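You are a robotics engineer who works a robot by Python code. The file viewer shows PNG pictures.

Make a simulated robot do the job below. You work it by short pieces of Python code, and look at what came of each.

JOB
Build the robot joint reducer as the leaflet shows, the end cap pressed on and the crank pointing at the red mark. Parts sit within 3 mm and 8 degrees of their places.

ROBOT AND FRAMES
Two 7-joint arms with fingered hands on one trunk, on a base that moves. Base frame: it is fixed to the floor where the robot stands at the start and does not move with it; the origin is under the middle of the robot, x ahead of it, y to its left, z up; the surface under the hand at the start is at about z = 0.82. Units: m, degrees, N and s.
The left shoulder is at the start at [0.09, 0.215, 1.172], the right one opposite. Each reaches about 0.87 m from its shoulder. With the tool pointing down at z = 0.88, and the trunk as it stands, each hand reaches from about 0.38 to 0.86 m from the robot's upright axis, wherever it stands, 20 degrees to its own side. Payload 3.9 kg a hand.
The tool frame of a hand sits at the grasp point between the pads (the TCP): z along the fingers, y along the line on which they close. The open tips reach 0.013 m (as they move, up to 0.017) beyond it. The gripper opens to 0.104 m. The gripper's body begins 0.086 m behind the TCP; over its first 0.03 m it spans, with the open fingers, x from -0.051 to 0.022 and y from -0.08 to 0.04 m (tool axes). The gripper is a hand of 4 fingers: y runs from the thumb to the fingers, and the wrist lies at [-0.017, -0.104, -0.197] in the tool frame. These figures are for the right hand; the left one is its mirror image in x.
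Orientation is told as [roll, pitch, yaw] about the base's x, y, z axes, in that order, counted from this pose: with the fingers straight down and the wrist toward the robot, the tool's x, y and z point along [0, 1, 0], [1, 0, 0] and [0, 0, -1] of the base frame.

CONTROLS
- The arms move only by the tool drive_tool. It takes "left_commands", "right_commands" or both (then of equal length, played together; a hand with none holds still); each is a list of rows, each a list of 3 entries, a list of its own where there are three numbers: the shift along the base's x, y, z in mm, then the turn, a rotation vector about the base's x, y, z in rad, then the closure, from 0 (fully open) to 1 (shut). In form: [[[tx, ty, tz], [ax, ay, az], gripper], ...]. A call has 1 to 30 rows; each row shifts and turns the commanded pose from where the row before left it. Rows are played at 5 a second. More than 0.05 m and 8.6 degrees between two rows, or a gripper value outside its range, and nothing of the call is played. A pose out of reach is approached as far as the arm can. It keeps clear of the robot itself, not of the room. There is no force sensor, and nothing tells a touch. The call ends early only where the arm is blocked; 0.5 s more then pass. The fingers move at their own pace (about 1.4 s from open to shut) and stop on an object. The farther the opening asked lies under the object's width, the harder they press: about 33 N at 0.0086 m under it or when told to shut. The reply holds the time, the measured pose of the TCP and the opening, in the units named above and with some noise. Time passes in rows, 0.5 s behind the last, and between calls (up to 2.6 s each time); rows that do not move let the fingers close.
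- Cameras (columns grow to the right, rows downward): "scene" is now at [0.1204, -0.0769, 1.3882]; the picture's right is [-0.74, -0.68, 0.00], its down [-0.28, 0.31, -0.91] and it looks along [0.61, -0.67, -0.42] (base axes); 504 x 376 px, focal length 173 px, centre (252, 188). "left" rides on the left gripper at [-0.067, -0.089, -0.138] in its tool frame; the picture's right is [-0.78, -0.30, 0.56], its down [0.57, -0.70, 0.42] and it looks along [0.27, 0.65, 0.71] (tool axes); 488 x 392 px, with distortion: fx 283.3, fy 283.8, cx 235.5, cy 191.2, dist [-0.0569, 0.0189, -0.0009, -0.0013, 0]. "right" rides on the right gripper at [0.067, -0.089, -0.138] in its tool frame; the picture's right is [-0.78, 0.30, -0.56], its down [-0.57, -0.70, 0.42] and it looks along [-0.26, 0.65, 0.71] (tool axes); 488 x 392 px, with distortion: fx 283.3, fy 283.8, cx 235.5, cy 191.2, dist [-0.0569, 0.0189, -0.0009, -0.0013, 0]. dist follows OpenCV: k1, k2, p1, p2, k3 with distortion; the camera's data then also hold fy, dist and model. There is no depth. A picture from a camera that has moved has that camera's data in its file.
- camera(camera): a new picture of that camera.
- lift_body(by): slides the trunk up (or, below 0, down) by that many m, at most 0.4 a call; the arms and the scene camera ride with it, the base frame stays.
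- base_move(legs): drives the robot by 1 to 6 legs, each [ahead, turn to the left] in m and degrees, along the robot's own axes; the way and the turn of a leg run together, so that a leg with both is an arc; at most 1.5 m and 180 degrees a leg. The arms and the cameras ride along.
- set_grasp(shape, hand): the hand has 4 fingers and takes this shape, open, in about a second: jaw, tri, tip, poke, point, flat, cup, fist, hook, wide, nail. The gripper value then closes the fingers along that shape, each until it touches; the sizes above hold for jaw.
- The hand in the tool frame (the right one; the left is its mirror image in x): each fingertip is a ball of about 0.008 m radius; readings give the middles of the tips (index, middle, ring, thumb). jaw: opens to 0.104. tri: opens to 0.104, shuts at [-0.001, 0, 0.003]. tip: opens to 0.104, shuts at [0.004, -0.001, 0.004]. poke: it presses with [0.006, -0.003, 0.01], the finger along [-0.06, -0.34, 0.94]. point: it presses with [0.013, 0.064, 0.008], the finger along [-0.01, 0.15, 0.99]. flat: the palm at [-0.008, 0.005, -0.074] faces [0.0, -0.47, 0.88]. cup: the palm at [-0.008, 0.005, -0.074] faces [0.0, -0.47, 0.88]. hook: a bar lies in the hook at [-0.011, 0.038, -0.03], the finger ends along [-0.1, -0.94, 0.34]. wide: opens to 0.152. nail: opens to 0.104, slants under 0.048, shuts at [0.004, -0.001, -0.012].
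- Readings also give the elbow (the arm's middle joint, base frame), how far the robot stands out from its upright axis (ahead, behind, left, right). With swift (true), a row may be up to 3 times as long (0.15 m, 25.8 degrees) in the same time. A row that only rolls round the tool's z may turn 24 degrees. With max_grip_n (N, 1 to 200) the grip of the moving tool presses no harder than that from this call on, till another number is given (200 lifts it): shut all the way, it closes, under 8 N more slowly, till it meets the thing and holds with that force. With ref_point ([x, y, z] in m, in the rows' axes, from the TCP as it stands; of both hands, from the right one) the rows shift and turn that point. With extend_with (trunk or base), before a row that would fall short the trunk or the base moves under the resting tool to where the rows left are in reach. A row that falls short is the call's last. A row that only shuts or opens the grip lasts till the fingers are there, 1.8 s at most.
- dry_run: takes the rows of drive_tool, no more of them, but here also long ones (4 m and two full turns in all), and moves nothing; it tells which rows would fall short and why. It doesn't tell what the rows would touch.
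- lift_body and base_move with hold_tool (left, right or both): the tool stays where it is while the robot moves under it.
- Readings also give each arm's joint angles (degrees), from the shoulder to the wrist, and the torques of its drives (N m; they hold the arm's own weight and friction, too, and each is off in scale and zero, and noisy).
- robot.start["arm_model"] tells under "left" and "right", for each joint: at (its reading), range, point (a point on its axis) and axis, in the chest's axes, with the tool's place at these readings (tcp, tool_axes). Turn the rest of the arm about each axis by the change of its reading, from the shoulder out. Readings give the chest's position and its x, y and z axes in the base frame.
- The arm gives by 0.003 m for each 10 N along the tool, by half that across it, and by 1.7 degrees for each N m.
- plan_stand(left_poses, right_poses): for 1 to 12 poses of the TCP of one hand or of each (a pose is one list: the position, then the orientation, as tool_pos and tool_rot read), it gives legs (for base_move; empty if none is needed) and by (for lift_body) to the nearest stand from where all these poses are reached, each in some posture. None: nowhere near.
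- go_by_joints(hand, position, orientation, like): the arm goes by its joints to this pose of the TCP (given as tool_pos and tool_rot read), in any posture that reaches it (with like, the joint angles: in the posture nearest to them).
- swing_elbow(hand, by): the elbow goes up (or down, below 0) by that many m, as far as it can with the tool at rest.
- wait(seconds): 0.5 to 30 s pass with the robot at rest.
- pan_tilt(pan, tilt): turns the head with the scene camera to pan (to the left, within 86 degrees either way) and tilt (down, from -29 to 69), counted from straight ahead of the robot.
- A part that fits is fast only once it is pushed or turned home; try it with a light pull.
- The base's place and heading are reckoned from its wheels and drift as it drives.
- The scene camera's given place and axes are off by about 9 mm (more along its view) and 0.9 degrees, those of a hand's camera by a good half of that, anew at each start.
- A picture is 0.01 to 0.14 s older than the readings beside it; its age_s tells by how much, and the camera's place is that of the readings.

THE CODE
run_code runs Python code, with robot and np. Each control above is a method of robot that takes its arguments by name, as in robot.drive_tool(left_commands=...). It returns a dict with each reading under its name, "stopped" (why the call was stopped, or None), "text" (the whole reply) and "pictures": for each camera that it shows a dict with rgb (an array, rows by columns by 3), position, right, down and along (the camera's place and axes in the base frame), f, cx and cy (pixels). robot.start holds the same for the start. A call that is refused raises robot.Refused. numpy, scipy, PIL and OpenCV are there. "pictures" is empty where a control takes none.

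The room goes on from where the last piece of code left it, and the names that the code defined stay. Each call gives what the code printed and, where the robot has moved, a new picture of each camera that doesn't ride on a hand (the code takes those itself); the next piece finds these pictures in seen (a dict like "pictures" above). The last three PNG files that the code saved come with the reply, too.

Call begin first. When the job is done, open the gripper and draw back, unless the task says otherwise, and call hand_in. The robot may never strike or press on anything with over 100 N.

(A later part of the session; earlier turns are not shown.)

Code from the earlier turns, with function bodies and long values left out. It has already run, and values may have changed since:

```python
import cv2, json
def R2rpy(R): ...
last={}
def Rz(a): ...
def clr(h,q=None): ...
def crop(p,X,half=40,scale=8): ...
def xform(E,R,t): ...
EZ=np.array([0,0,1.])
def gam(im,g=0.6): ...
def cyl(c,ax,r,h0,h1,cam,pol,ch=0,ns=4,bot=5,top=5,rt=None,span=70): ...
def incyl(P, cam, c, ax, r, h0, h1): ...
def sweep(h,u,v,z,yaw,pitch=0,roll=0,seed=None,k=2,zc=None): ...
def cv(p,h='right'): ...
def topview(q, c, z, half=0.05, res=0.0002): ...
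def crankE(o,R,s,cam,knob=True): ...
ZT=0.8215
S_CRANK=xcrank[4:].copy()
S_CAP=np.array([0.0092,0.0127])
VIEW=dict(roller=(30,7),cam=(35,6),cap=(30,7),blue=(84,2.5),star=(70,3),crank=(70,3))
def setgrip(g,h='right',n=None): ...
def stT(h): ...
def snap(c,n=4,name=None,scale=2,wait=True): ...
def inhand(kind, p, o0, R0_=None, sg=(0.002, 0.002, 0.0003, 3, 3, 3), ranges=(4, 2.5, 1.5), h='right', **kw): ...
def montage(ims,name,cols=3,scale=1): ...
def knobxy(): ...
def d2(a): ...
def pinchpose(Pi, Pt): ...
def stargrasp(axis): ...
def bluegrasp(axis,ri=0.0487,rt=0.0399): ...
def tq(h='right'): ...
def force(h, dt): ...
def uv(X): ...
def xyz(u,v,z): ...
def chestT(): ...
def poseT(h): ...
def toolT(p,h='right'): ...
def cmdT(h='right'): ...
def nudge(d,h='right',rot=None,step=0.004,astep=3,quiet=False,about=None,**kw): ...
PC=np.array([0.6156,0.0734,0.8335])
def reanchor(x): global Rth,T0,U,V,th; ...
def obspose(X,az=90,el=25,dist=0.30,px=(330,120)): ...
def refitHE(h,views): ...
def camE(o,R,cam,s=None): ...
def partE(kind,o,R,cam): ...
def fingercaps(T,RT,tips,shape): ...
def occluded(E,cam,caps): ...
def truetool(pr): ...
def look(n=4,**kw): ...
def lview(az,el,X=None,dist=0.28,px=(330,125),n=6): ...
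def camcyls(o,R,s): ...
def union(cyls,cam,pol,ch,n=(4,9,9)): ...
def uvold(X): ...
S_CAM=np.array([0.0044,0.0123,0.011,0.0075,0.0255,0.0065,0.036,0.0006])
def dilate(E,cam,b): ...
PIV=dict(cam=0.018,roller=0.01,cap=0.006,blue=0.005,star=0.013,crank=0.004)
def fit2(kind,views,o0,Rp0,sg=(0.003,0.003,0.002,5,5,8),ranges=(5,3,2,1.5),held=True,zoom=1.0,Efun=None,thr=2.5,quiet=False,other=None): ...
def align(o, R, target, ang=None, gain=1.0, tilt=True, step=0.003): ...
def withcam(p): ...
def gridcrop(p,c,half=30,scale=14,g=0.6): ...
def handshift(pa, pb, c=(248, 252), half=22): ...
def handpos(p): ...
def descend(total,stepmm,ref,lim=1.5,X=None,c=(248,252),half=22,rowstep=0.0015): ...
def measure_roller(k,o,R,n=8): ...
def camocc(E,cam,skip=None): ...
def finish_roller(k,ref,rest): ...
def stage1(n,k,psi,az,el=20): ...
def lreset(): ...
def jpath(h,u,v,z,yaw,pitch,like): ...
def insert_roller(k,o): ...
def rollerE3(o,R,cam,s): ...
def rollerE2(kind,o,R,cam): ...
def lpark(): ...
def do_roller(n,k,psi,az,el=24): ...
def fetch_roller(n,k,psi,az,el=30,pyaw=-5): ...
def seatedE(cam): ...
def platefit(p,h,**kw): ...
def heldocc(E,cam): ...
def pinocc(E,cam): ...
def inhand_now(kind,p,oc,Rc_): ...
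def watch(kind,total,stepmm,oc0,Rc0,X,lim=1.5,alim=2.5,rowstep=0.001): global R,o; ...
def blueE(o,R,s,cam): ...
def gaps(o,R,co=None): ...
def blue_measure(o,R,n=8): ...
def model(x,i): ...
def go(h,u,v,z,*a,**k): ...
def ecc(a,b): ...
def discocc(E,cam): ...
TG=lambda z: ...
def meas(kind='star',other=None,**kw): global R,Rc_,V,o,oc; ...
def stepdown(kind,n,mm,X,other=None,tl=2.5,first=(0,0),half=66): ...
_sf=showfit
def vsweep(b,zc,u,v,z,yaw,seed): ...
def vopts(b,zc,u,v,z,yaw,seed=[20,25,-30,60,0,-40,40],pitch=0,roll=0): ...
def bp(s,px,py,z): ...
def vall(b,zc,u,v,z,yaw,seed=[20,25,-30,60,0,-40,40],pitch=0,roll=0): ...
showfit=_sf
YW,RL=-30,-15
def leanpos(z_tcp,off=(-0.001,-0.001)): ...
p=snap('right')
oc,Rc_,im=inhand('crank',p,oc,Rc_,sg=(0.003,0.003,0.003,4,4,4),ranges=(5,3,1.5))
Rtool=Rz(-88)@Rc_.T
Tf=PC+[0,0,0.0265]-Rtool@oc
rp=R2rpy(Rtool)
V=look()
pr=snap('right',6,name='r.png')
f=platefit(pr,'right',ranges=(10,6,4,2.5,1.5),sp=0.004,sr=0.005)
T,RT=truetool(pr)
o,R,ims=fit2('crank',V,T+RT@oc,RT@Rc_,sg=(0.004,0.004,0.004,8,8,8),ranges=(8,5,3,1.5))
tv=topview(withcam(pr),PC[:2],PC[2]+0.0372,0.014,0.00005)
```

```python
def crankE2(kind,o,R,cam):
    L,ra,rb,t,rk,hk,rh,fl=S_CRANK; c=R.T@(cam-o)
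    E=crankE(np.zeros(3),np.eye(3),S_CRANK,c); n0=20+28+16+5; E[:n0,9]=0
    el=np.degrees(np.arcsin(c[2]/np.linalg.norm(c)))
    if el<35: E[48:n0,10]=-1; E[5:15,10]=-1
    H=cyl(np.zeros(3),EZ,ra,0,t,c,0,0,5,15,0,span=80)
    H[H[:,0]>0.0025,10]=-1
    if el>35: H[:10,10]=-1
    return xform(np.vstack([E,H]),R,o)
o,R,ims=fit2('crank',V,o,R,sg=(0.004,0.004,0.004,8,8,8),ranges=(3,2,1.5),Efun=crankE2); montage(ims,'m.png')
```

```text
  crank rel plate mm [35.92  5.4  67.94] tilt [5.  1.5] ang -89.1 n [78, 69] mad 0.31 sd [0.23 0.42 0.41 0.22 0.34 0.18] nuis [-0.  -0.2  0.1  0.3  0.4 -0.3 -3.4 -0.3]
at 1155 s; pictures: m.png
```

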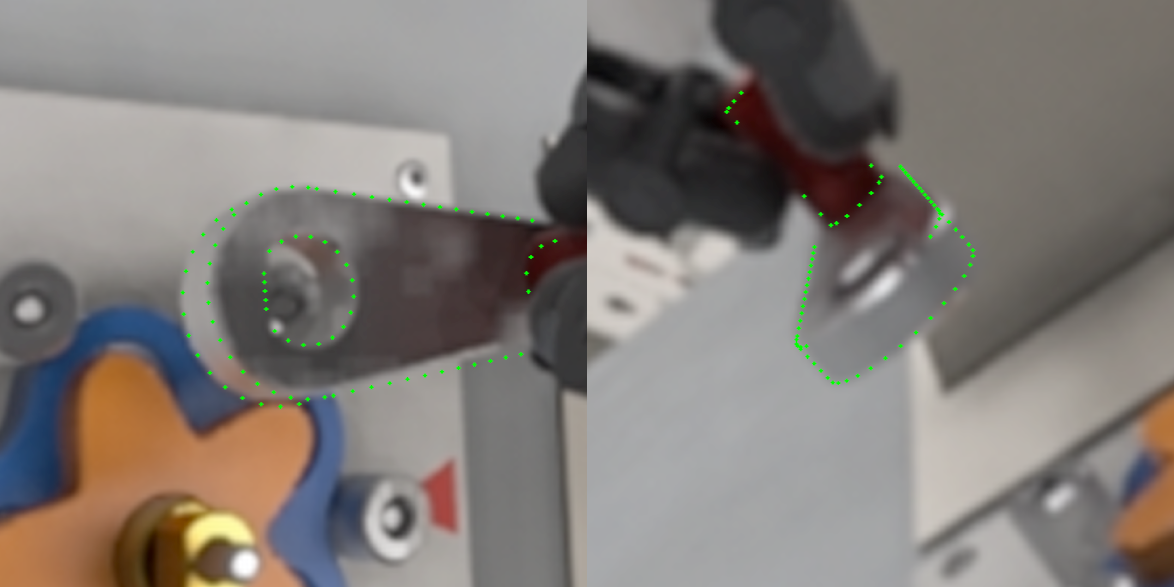

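```python
showfit=lambda *a,**k:None
def look(n=4,**kw):
    pr=snap('right',n); pl=snap('left',n,wait=False)
    a=platefit(pr,'right',ranges=(8,5,3,1.5),sp=0.003,sr=0.004,**kw); b=platefit(pl,'left',ranges=(6,4,2.5,1.5),sp=0.003,sr=0.004,**kw)
    if a['mad']>0.36 or b['mad']>0.36 or a['n']<200: _sf(a); _sf(b)
    return [pr,pl]
T,RT=truetool(V[0]); oc=RT.T@(o-T); Rc_=RT.T@R
TG=lambda z:PC+np.array([0.0002,-0.0002,z/1000])
o,R=align(o,R,TG(64),-89,gain=1.0,step=0.006); stT('right')
o,R=align(o,R,TG(54),None,tilt=False)
ims=meas('crank',None,Efun=crankE2,sg=(0.002,0.002,0.002,3,3,3),ranges=(3,2,1.5))
montage(ims+[gam(crop(cv(V[1],'left'),PC+[0,-0.01,0.05],50,6)[0],0.7)],'m.png')
```

```text
moved [-35.72  -5.6   -3.94] rot [ 1.5 -5.1  0.1] tool rpy [ -8.3  -1.2 -32.5]
right uvz [0.6163 0.0302 0.9251] rpyT [ -8.6  -0.9 -32.6] w 0.0059 q [-21, 30, -37, 121, -27, -75, 64] el [ 0.21 -0.01  1.14] clr [ 36.  77. 234.] cz 1.386
  moved [  0.   0. -10.] rot [ 0.  0. -0.] tool rpy [ -8.3  -1.2 -32.5]
  crank rel plate mm [ 2.65 -1.87 50.73] tilt [0.3 2.8] ang -89.8 n [81, 71] mad 0.42 sd [0.25 0.41 0.43 0.26 0.4  0.18] nuis [-0.  -0.1 -0.2 -0.   0.3 -0.1 -0.9 -0.4]
   hand [  3.9 -43.   80.6] in hand [ 38.  -23.6  24.1] cmd [  1.1 -44.6  81. ]
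at 1159 s; pictures: scene, m.png
```

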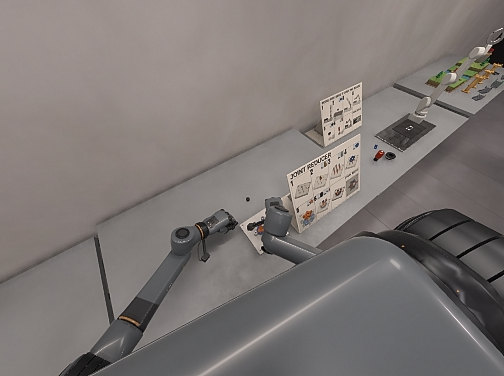

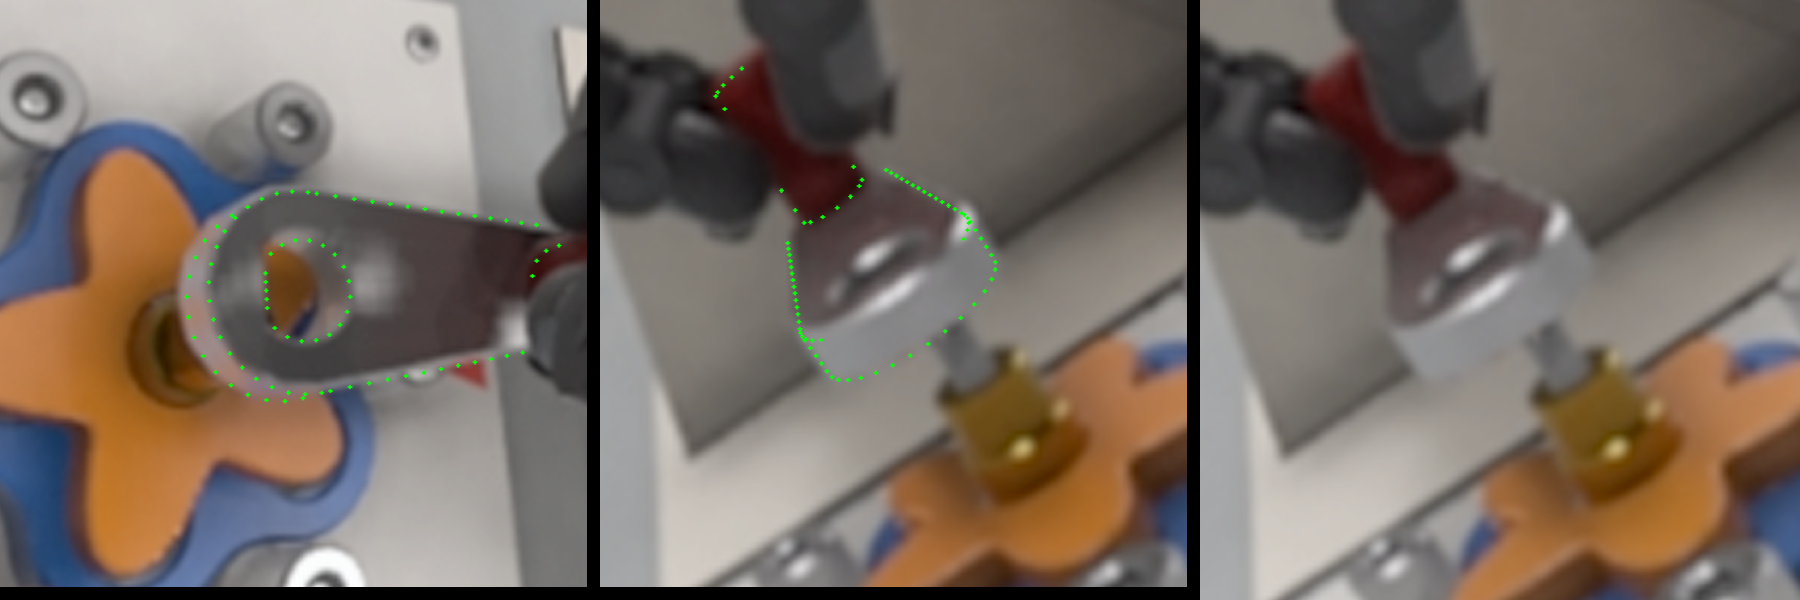

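```python
print('knob base in tool',(oc+Rc_@np.array([0.0453,0,0]))*1000, 'knob at tips',(oc+Rc_@np.array([0.0453,0,0.021]))*1000)
ax=np.cross(R[:,2],EZ); nudge(TG(50.7)-o,rot=np.degrees(ax)*0.6+np.array([0,0,0.6]),about=o,step=0.002,astep=1,quiet=True)
def crocc(E,cam): return incyl(E[:,:3],cam,PC,EZ,0.0042,0.036,0.049)|incyl(E[:,:3],cam,PC,EZ,0.0075,max(0.0265,o[2]-PC[2]+0.007),0.0375)
KW=dict(Efun=crankE2,sg=(0.002,0.002,0.002,2,2,2),ranges=(3,2,1.5))
ims=meas('crank',None,**KW)
nudge([0,0,-0.006],step=0.002,quiet=True)
ims=meas('crank',crocc,**KW)
montage(ims+[gam(crop(cv(V[1],'left'),PC+[0,-0.005,0.045],42,7)[0],0.7)],'m.png')
```

```text
knob base in tool [ 0.1418  0.9399 28.0183] knob at tips [-2.1224  0.73    7.1422]
  crank rel plate mm [ 0.08  0.4  52.68] tilt [1.1 0.3] ang -89.1 n [81, 75] mad 0.35 sd [0.25 0.38 0.42 0.24 0.33 0.15] nuis [-0.  -0.   0.2 -0.5  0.  -0.2  1.  -0.2]
   hand [  2.  -43.5  80.3] in hand [ 39.2 -25.   23.1] cmd [ -1.  -43.8  79.7]
  crank rel plate mm [-1.21  0.01 46.43] tilt [1.8 1.5] ang -88.3 n [65, 66] mad 0.26 sd [0.25 0.38 0.41 0.26 0.37 0.16] nuis [-0.  -0.   0.1 -0.5  0.  -0.2 -0.3 -0.4]
   hand [  1.5 -43.6  74.6] in hand [ 38.5 -25.5  23.8] cmd [ -1.  -43.8  73.7]
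at 1162 s; pictures: scene, m.png
```

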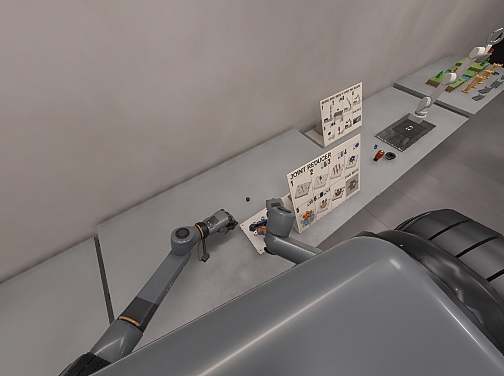

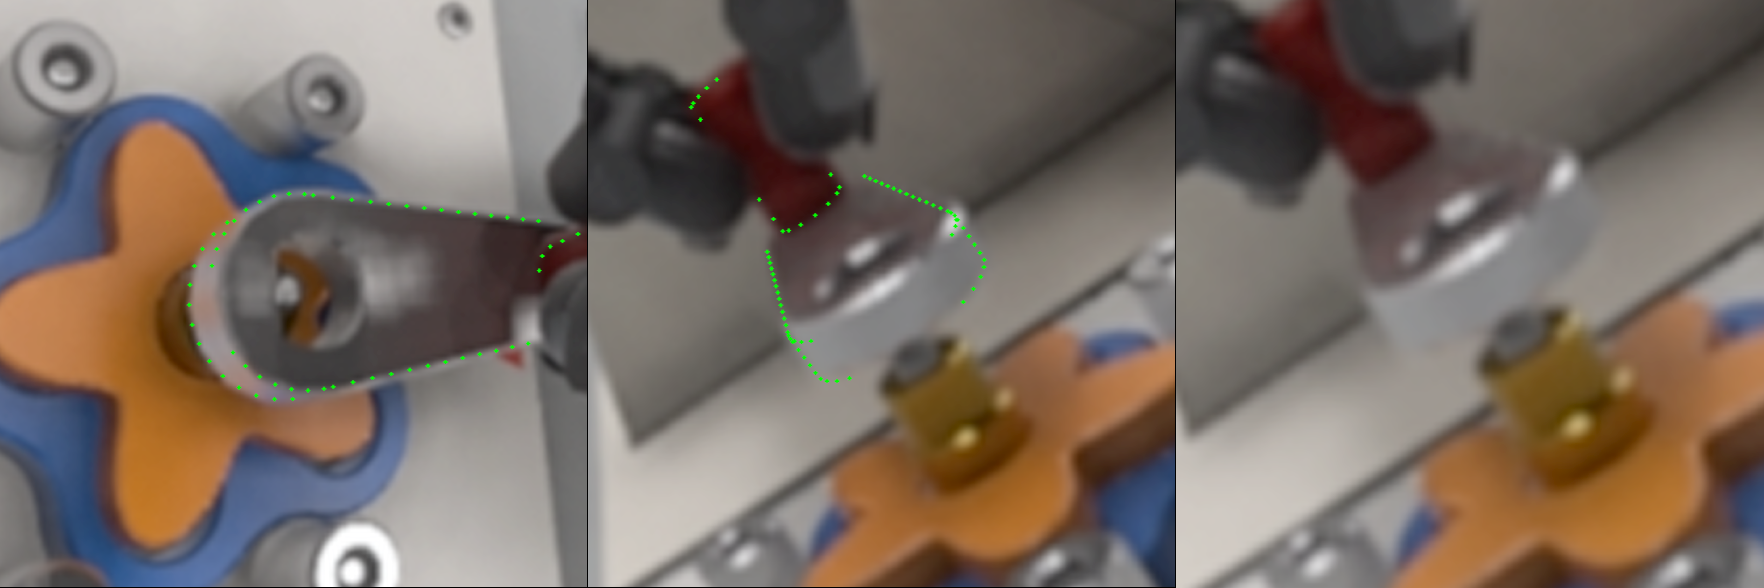

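```python
nudge([0.0008,0,-0.006],rot=[0.5,-0.7,-0.3],about=o,step=0.002,quiet=True)
ims=meas('crank',crocc,**KW)
def tvw(p,z,half=0.018,res=0.00006):
    tv=topview(withcam(p),PC[:2],z,half,res); tv=(tv[0] if isinstance(tv,tuple) else tv).copy(); tv=gam(tv,0.7); tv=np.ascontiguousarray(tv); n=tv.shape[0]; c=n//2
    for r_ in (0.003,0.0072,0.0139):
        for a in np.radians(np.arange(0,360,15)): cv2.circle(tv,(int(c+r_/res*np.cos(a)),int(c+r_/res*np.sin(a))),1,(0,255,0),-1)
    return tv
montage(ims+[gam(crop(cv(V[1],'left'),PC+[0,-0.005,0.042],42,7)[0],0.7),tvw(V[0],o[2]+0.0072)],'m.png')
```

```text
crank rel plate mm [-1.4   0.83 39.93] tilt [2.1 0.9] ang -88.0 n [65, 59] mad 0.24 sd [0.25 0.38 0.42 0.24 0.41 0.17] nuis [-0.   0.   0.1 -0.5 -0.2 -0.   0.2 -0.4]
   hand [  1.5 -42.9  67.7] in hand [ 38.4 -25.8  23.6] cmd [ -0.8 -44.   67.4]
at 1164 s; pictures: scene, m.png
```

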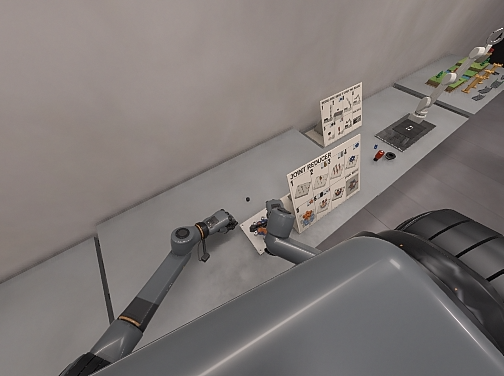

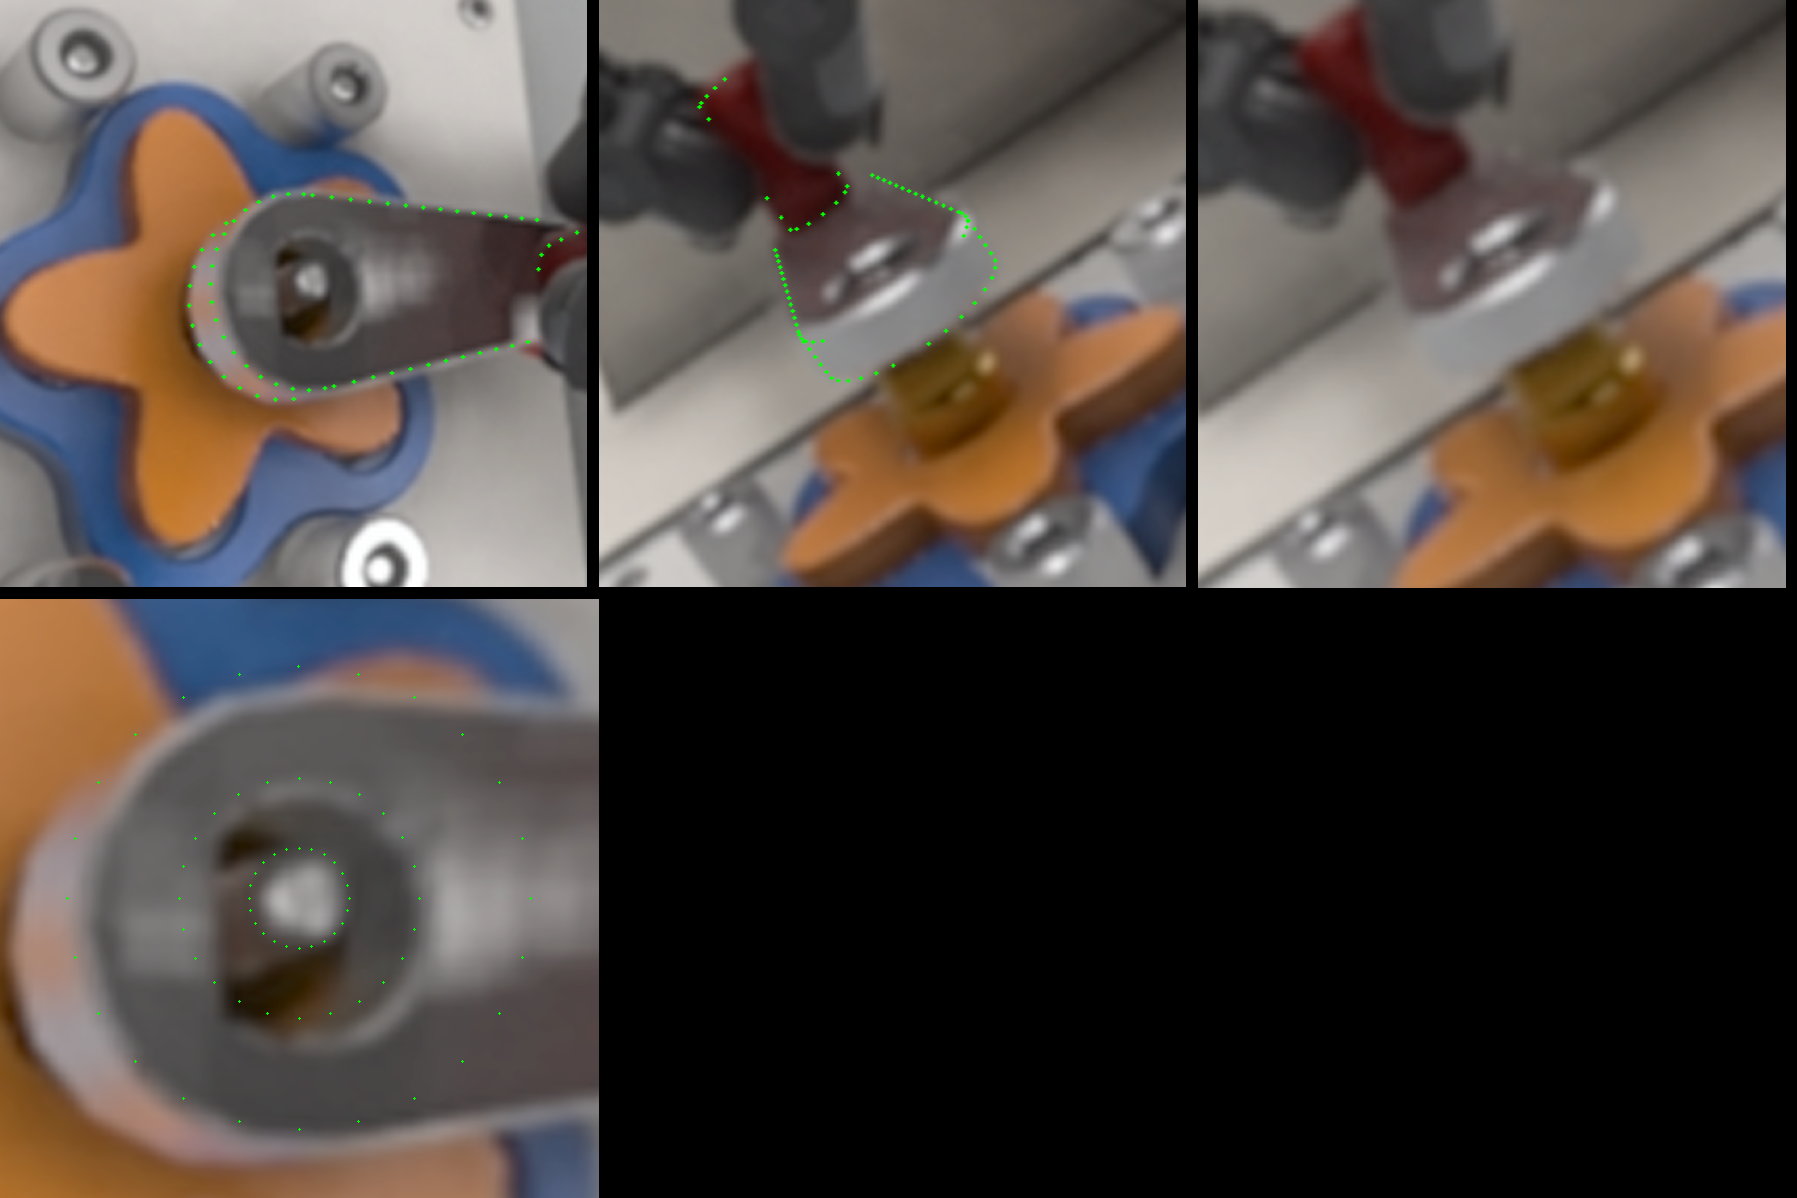

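```python
nudge([0.0015,0.0001,-0.0005],rot=[0.4,-1.3,-0.8],about=o,step=0.002,quiet=True)
ims=meas('crank',crocc,**KW)
montage([ims[1],gam(crop(cv(V[1],'left'),PC+[0,-0.005,0.042],42,7)[0],0.7),tvw(V[0],o[2]+0.0066)],'m.png')
```

```text
crank rel plate mm [ 0.67  0.43 38.96] tilt [2.5 1.9] ang -89.4 n [64, 68] mad 0.3 sd [0.25 0.38 0.41 0.24 0.51 0.17] nuis [-0.   0.  -0.  -0.4 -0.1 -0.  -0.2 -0.3]
   hand [  2.2 -42.8  67.4] in hand [ 37.8 -25.3  24.7] cmd [ -0.5 -44.1  66.5]
at 1165 s; pictures: scene, m.png
```

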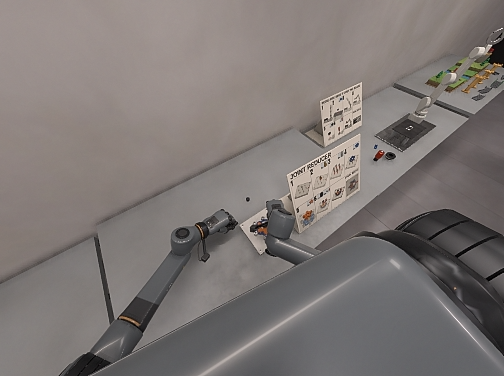

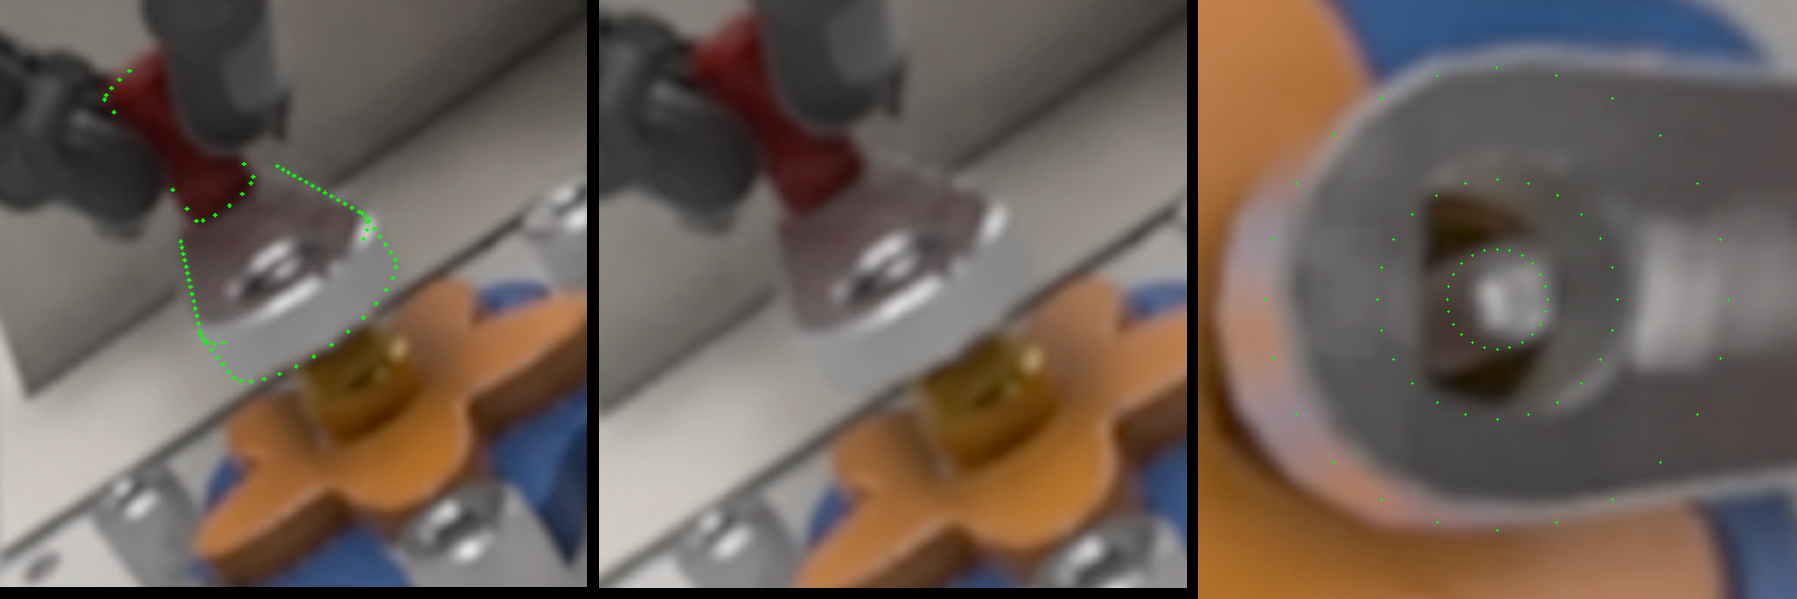

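```python
def cstep(d,rot=None):
    t0=tq(); nudge(np.array(d)/1000,rot=rot,about=o if rot is not None else None,step=0.001,quiet=True)
    ims=meas('crank',crocc,Efun=crankE2,sg=(0.002,0.002,0.002,3,3,3),ranges=(4,2.5,1.5)); print('   F',force('right',tq()-t0).round(1))
    return [gam(crop(cv(V[1],'left'),PC+[0,-0.005,0.04],42,5)[0],0.7),cv2.resize(tvw(V[0],o[2]+0.0066),(420,420),interpolation=cv2.INTER_AREA)]
A=cstep([-0.8,0.1,-1.0]); A+=cstep([0,0,-1.5]); A+=cstep([0,0,-1.5]); montage(A,'m.png')
```

```text
crank rel plate mm [ 0.01 -0.21 37.21] tilt [3.3 2.2] ang -89.6 n [63, 74] mad 0.3 sd [0.25 0.38 0.42 0.24 0.5  0.17] nuis [-0.  -0.  -0.  -0.4  0.1 -0.   0.1 -0.4]
   hand [  1.4 -43.1  66.2] in hand [ 37.7 -25.   25.2] cmd [ -1.3 -44.   65.5]
   F [-0.1 -0.6  1.7]
  crank rel plate mm [ 0.2  -0.02 35.99] tilt [1.3 2. ] ang -89.2 n [63, 73] mad 0.22 sd [0.25 0.38 0.4  0.23 0.35 0.16] nuis [ 0.  -0.   0.  -0.5  0.   0.  -0.1 -0.4]
   hand [  1.6 -43.2  64.7] in hand [ 37.9 -25.1  24.9] cmd [ -1.3 -44.   64. ]
   F [-1.9 -0.1  0.7]
  crank rel plate mm [ 0.53 -0.14 33.9 ] tilt [ 5.1 -0.3] ang -90.5 n [65, 73] mad 0.24 sd [0.25 0.38 0.41 0.3  0.35 0.15] nuis [ 0.  -0.  -0.1 -0.6  0.   0.   1.  -0.1]
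   hand [  1.7 -43.2  62.7] in hand [ 37.9 -24.9  25. ] cmd [ -1.3 -44.   62.5]
   F [ 1.7 -0.1 -1.8]
at 1169 s; pictures: scene, m.png
```

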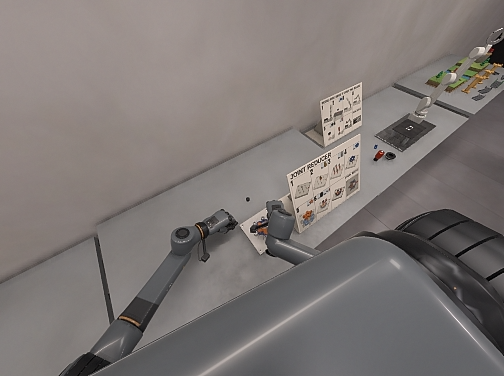

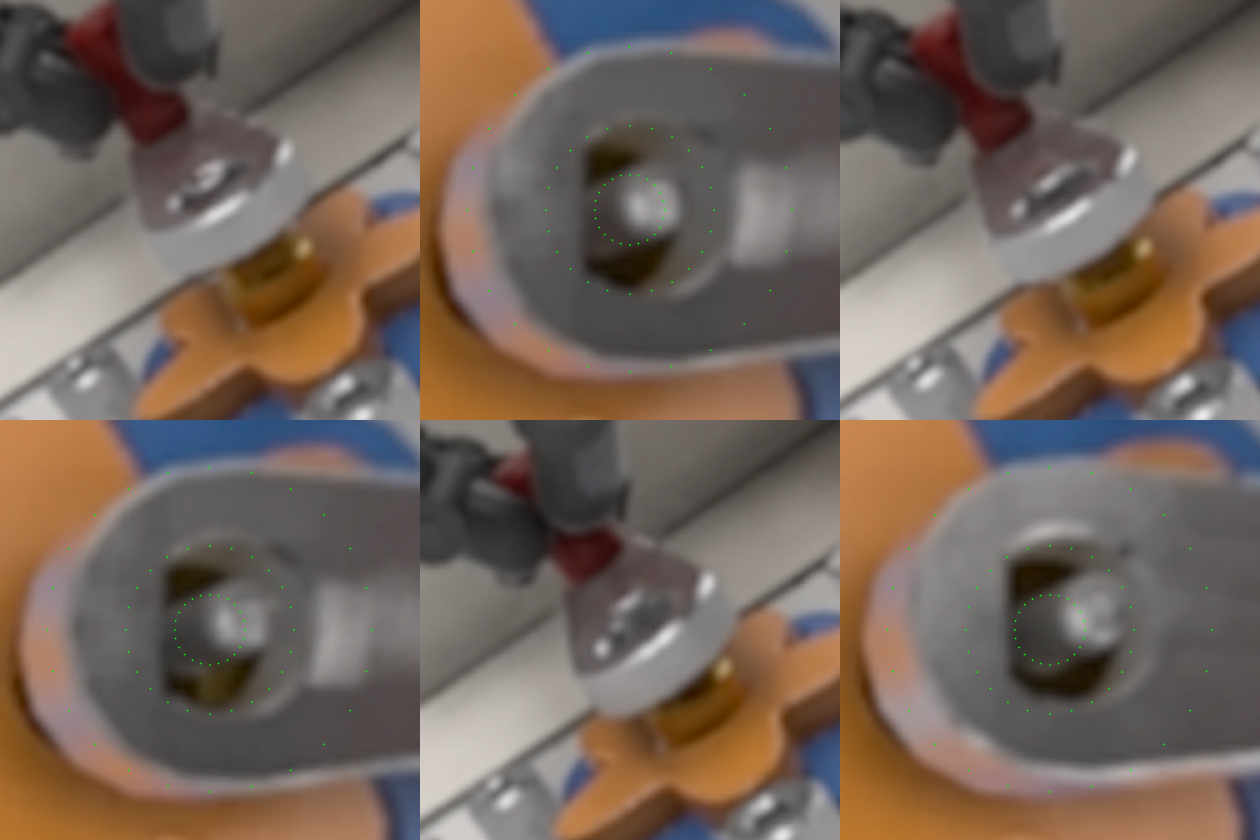

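```python
print(last['right_fingertips'],last['right_gripper_width'])
V=look(); T,RT=truetool(V[0]); o,R,ims=fit2('crank',V,o,R,Efun=crankE2,sg=(0.002,0.002,0.002,5,5,4),ranges=(5,3,2,1.5),other=crocc)
montage(ims+[gam(crop(cv(V[1],'left'),PC+[0,-0.02,0.045],60,5)[0],0.6),gam(crop(cv(V[0]),PC+[0,-0.025,0.045],75,4)[0],0.6)],'m.png')
```

```text
[[0.0066, 0.0063, 0.0029], [-0.0111, 0.0105, 0.0042], [-0.03, -0.0039, -0.0647], [0.0006, -0.0071, 0.0014]] 0.0042
  crank rel plate mm [ 0.42 -0.21 35.15] tilt [ 9.  -1.3] ang -91.7 n [65, 70] mad 0.35 sd [0.26 0.39 0.43 0.25 0.78 0.16] nuis [ 0.  -0.  -0.1 -0.4  0.2  0.1  0.8 -0.1]
at 1169 s; pictures: scene, m.png
```

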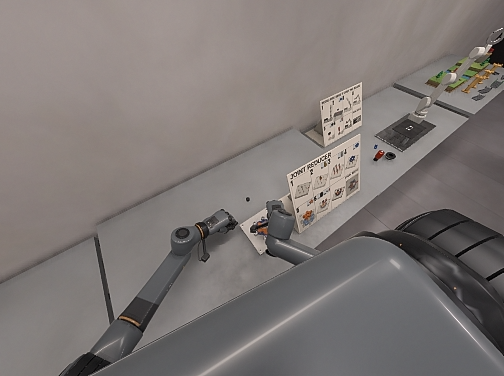

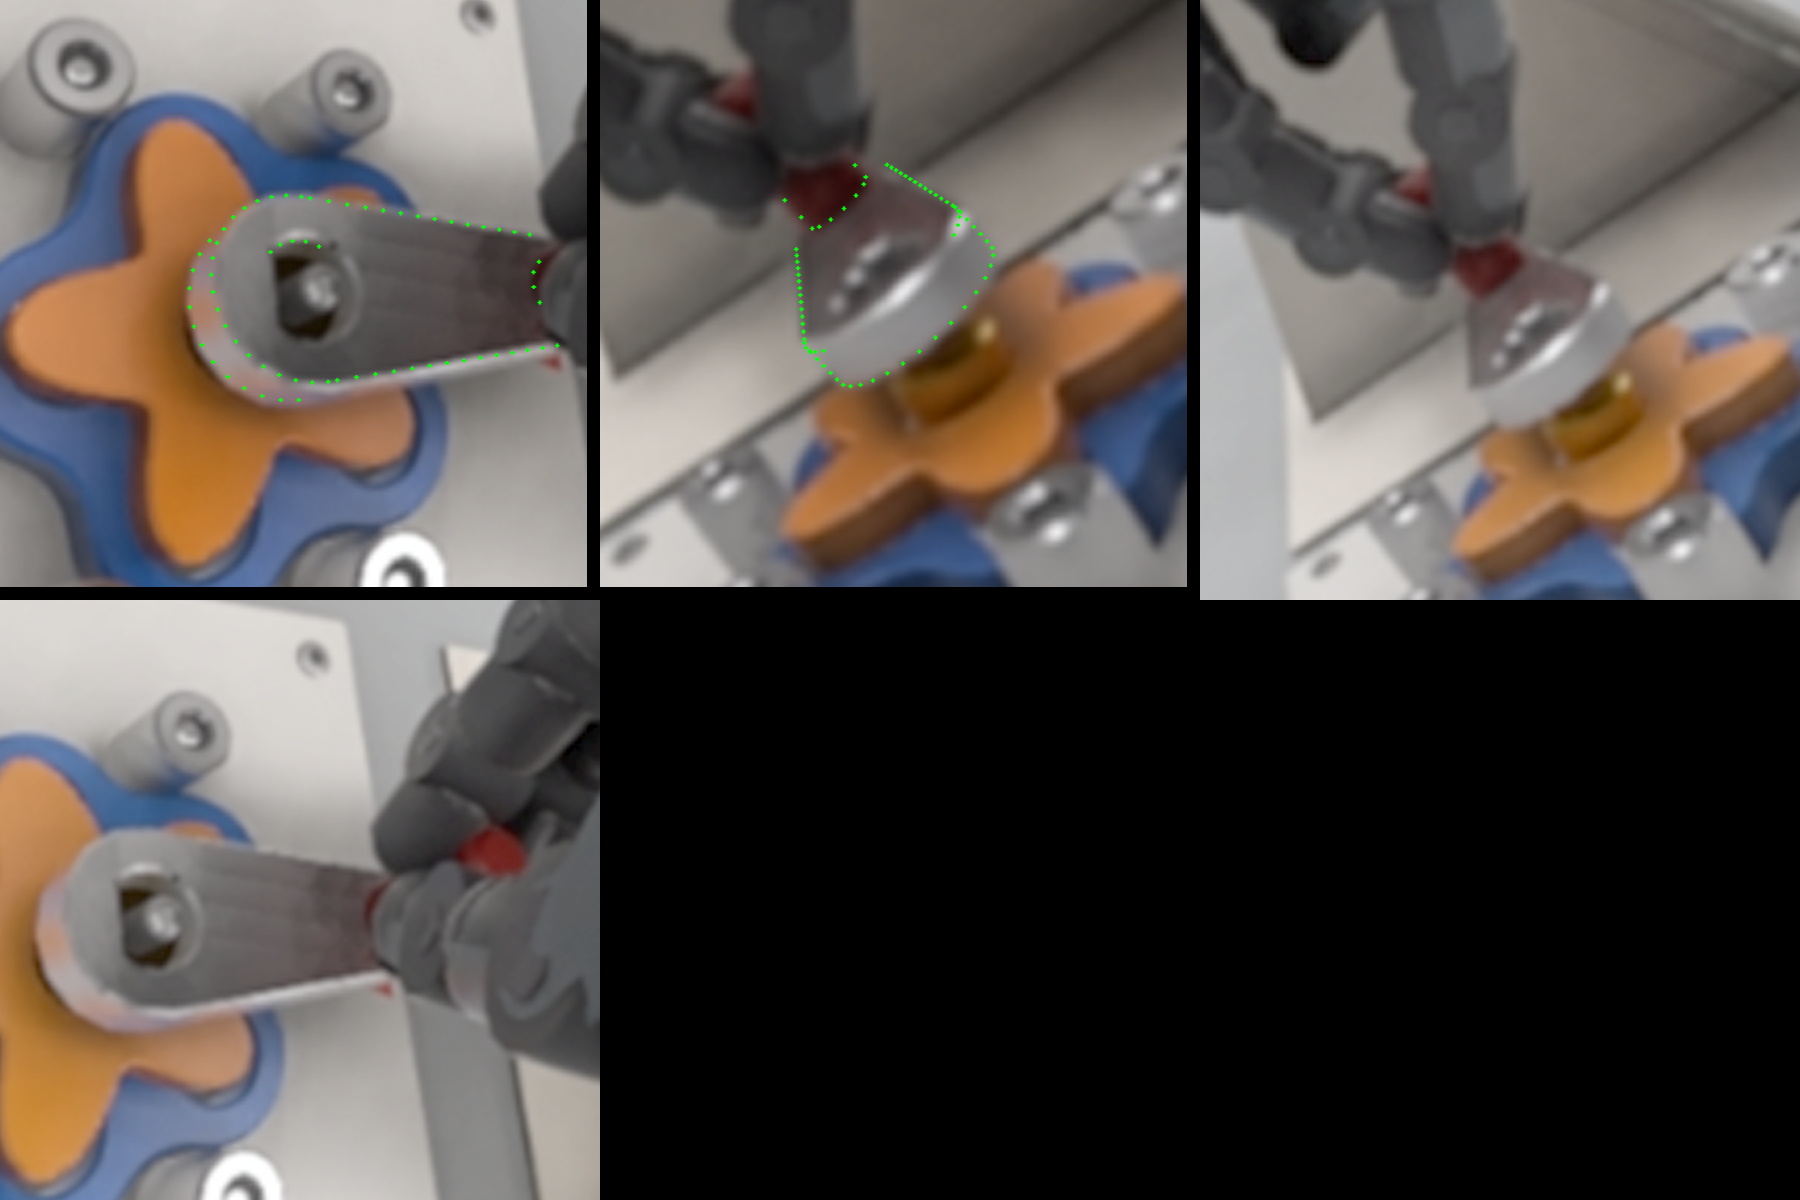

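```python
oc=RT.T@(o-T); Rc_=RT.T@R
def cstep(d,rot=None):
    t0=tq(); nudge(np.array(d)/1000,rot=rot,about=o+[0,0,0.002] if rot is not None else None,step=0.001,astep=1.5,quiet=True)
    ims=meas('crank',crocc,Efun=crankE2,sg=(0.002,0.002,0.003,5,5,3),ranges=(5,3,2,1.5)); print('   F',force('right',tq()-t0).round(1),last['right_gripper_width'],last['right_fingertips'][3],clr('right'))
    return [gam(crop(cv(V[1],'left'),PC+[0,-0.015,0.04],53,4)[0],0.6),gam(crop(cv(V[0]),PC+[0,-0.025,0.04],71,3)[0],0.6)]
A=cstep([0,0,0],rot=[-0.7,-4,0.7]); A+=cstep([0,0,0],rot=[-0.5,-3.5,0.5]); montage(A,'m.png')
```

```text
crank rel plate mm [ 0.46  0.29 32.67] tilt [3.6 0.6] ang -91.8 n [64, 72] mad 0.36 sd [0.27 0.4  0.41 0.24 0.58 0.17] nuis [ 0.  -0.  -0.1 -0.4  0.1  0.   0.4 -0.4]
   hand [ -0.8 -42.3  62.1] in hand [ 38.3 -23.9  25.2] cmd [ -2.5 -43.7  62.9]
   F [-0.4 -1.9  1.1] 0.0022 [0.0006, -0.0071, 0.0014] [ 35.  95. 216.]
  crank rel plate mm [ 0.66 -0.02 32.98] tilt [4.3 0.9] ang -91.4 n [66, 70] mad 0.23 sd [0.28 0.4  0.41 0.23 0.53 0.16] nuis [ 0.   0.  -0.1 -0.4 -0.   0.   2.1 -0.3]
   hand [ -1.3 -42.5  63. ] in hand [ 37.9 -24.9  25.5] cmd [ -3.9 -43.5  63.1]
   F [ 3.1  1.3 -2.3] 0.0005 [-0.0001, -0.0058, 0.0012] [ 34.  96. 210.]
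at 1173 s; pictures: scene, m.png
```

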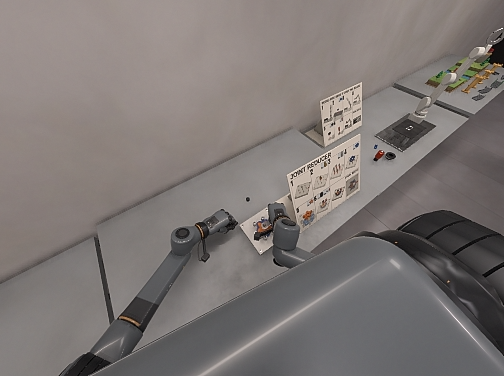

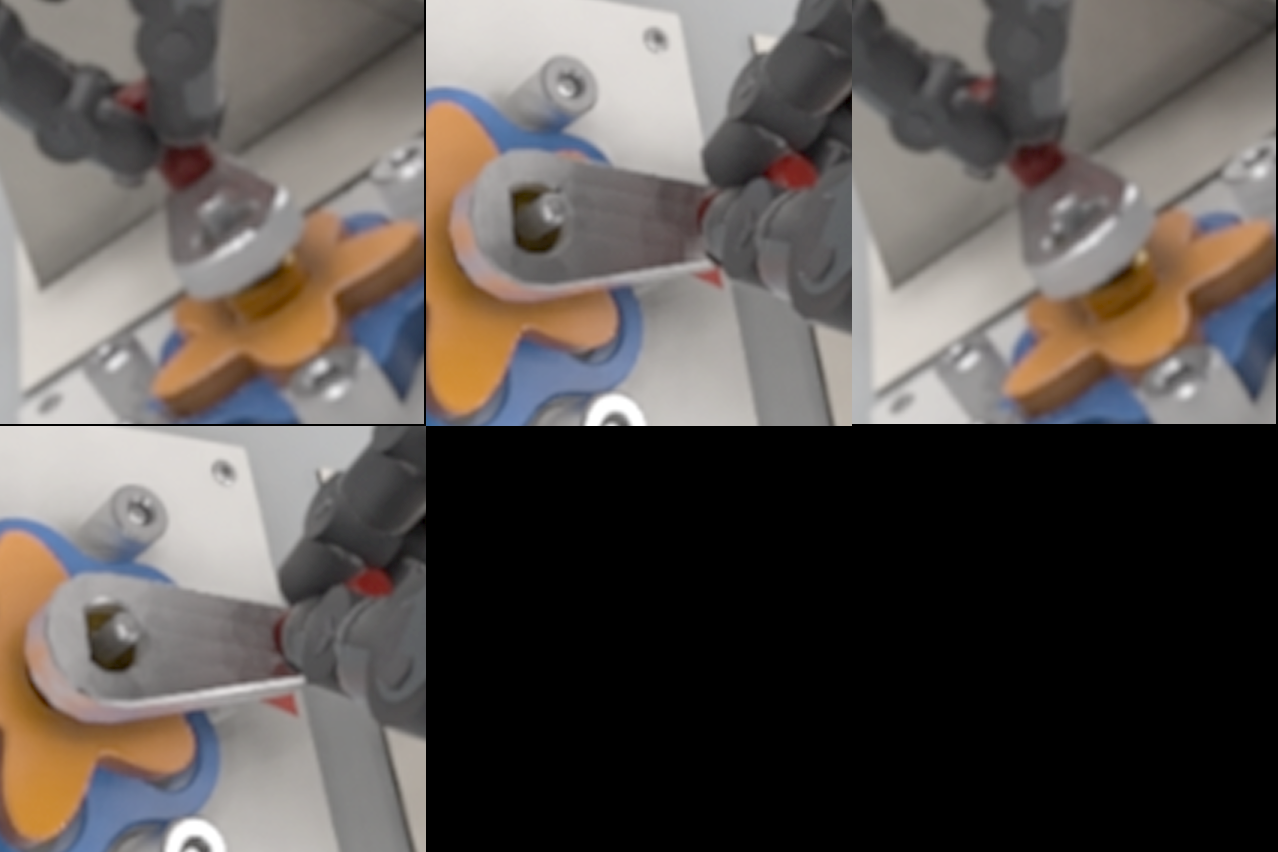

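```python
A=[]
for i in range(4):
    z0=o[2]; A+=cstep([0,0,-1.5])
    if z0-o[2]<0.0005 and np.degrees(R[1,2])<-1.5: print('hub stays'); break
montage(A,'m.png')
```

```text
crank rel plate mm [ 0.52  0.13 32.48] tilt [5.3 0.1] ang -91.9 n [63, 71] mad 0.25 sd [0.28 0.4  0.41 0.23 0.53 0.16] nuis [ 0.  -0.  -0.1 -0.5  0.   0.1  1.6 -0.2]
   hand [ -1.2 -42.8  61.8] in hand [ 38.2 -25.2  24.8] cmd [ -3.9 -43.5  61.6]
   F [-1.3  0.2  1.5] 0.0 [-0.0001, -0.0058, 0.0012] [ 34.  97. 209.]
  crank rel plate mm [ 0.63  0.1  31.58] tilt [ 5.3 -1.7] ang -91.4 n [63, 70] mad 0.26 sd [0.29 0.41 0.41 0.23 0.53 0.17] nuis [ 0.  -0.  -0.1 -0.5  0.1  0.   1.9 -0.3]
   hand [ -1.1 -43.1  60.1] in hand [ 38.4 -25.2  23.9] cmd [ -3.9 -43.5  60.1]
   F [-0.2 -0.8  1.4] 0.0 [-0.0003, -0.0055, 0.0027] [ 33.  99. 207.]
  crank rel plate mm [ 0.65 -0.07 29.35] tilt [ 2.9 -2.4] ang -87.4 n [58, 65] mad 0.19 sd [0.29 0.41 0.44 0.32 0.51 0.17] nuis [-0.   0.  -0.1 -0.5 -0.2 -0.1  1.5 -0.1]
   hand [ -1.8 -42.5  58.3] in hand [ 38.1 -24.3  24.6] cmd [ -3.9 -43.5  58.6]
   F [-0.8  0.9  0.9] 0.0 [0.0, -0.0036, 0.002] [ 34.  99. 206.]
  crank rel plate mm [ 0.73 -0.03 29.58] tilt [ 3.2 -2.8] ang -87.5 n [58, 66] mad 0.22 sd [0.29 0.41 0.44 0.31 0.5  0.17] nuis [-0.   0.   0.  -0.5 -0.1 -0.   1.3 -0.2]
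   hand [ -1.6 -42.7  57.5] in hand [ 38.1 -24.4  23.5] cmd [ -3.9 -43.5  57.1]
   F [ 1.7 -0.4 -0. ] 0.0 [-0.0015, -0.0021, 0.0014] [ 34. 100. 204.]
hub stays
at 1178 s; pictures: scene, m.png
```

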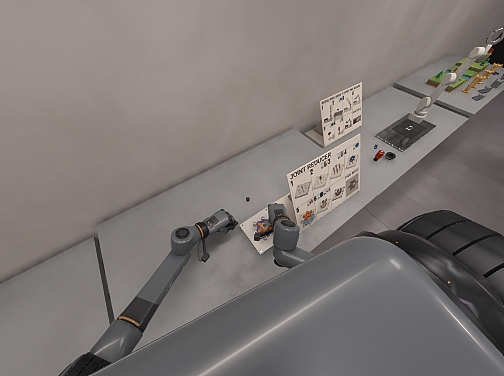

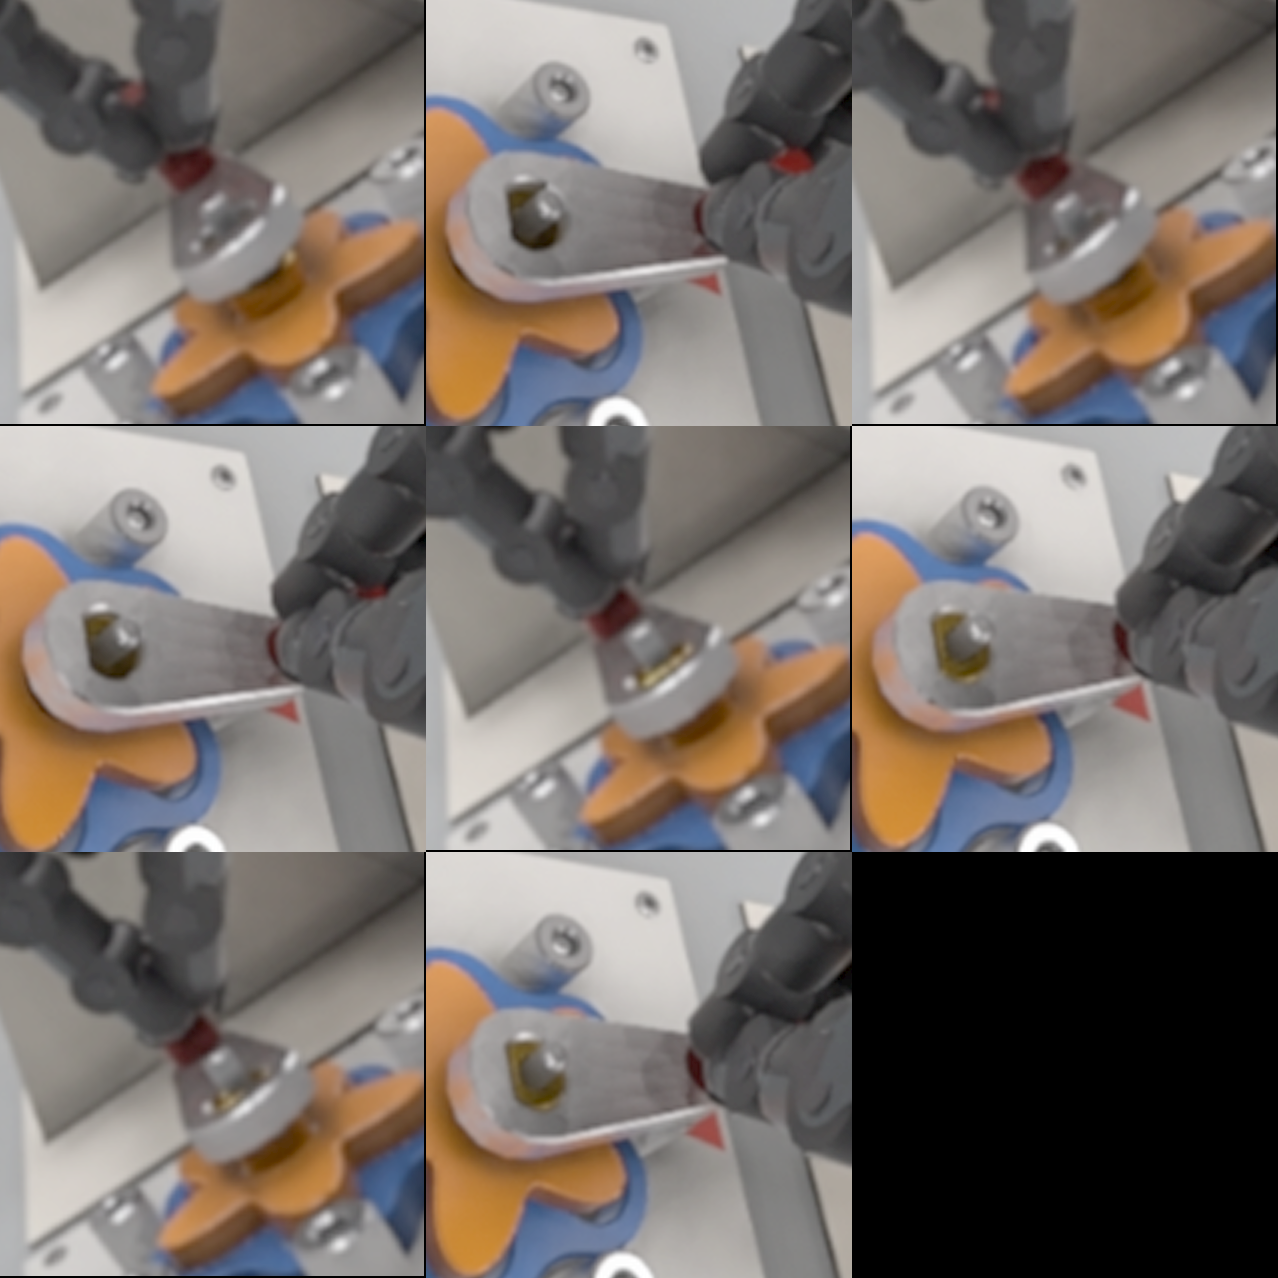

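```python
print(last['right_fingertips'])
for g in (0.9,0.8,0.7,0.62): setgrip(g); print(last['right_gripper_width'],last['right_fingertips'][0],last['right_fingertips'][1],last['right_fingertips'][3])
V=look(); o,R,ims=fit2('crank',V,o,R,Efun=crankE2,sg=(0.002,0.002,0.003,5,5,5),ranges=(5,3,2,1.5),other=crocc)
montage(ims+[gam(crop(cv(V[1],'left'),PC+[0,-0.02,0.04],60,5)[0],0.6),gam(crop(cv(V[0]),PC+[0,-0.025,0.045],100,3)[0],0.6)],'m.png')
```

```text
[[0.0066, 0.0025, 0.004], [-0.011, 0.0063, 0.0035], [-0.0305, -0.0042, -0.0649], [-0.0015, -0.0021, 0.0014]]
0.0118 [0.008, 0.012, 0.0018] [-0.0114, 0.0153, 0.0054] [-0.0006, -0.0145, 0.0034]
0.0219 [0.0091, 0.0192, 0.0046] [-0.0111, 0.0181, 0.0038] [0.0004, -0.0189, 0.0036]
0.0288 [0.0084, 0.0239, 0.0042] [-0.0106, 0.0228, 0.0034] [0.0002, -0.0246, 0.0033]
0.0367 [0.0091, 0.0272, 0.0039] [-0.0106, 0.0268, 0.0038] [0.0003, -0.0287, 0.0035]
  crank rel plate mm [ 0.26 -0.54 29.33] tilt [ 1.6 -1.1] ang -79.4 n [83, 77] mad 0.31 sd [0.28 0.39 0.38 0.22 0.33 0.13] nuis [-0.1 -0.   0.1  0.1  0.  -0.2  1.3 -0.3]
at 1183 s; pictures: scene, m.png
```

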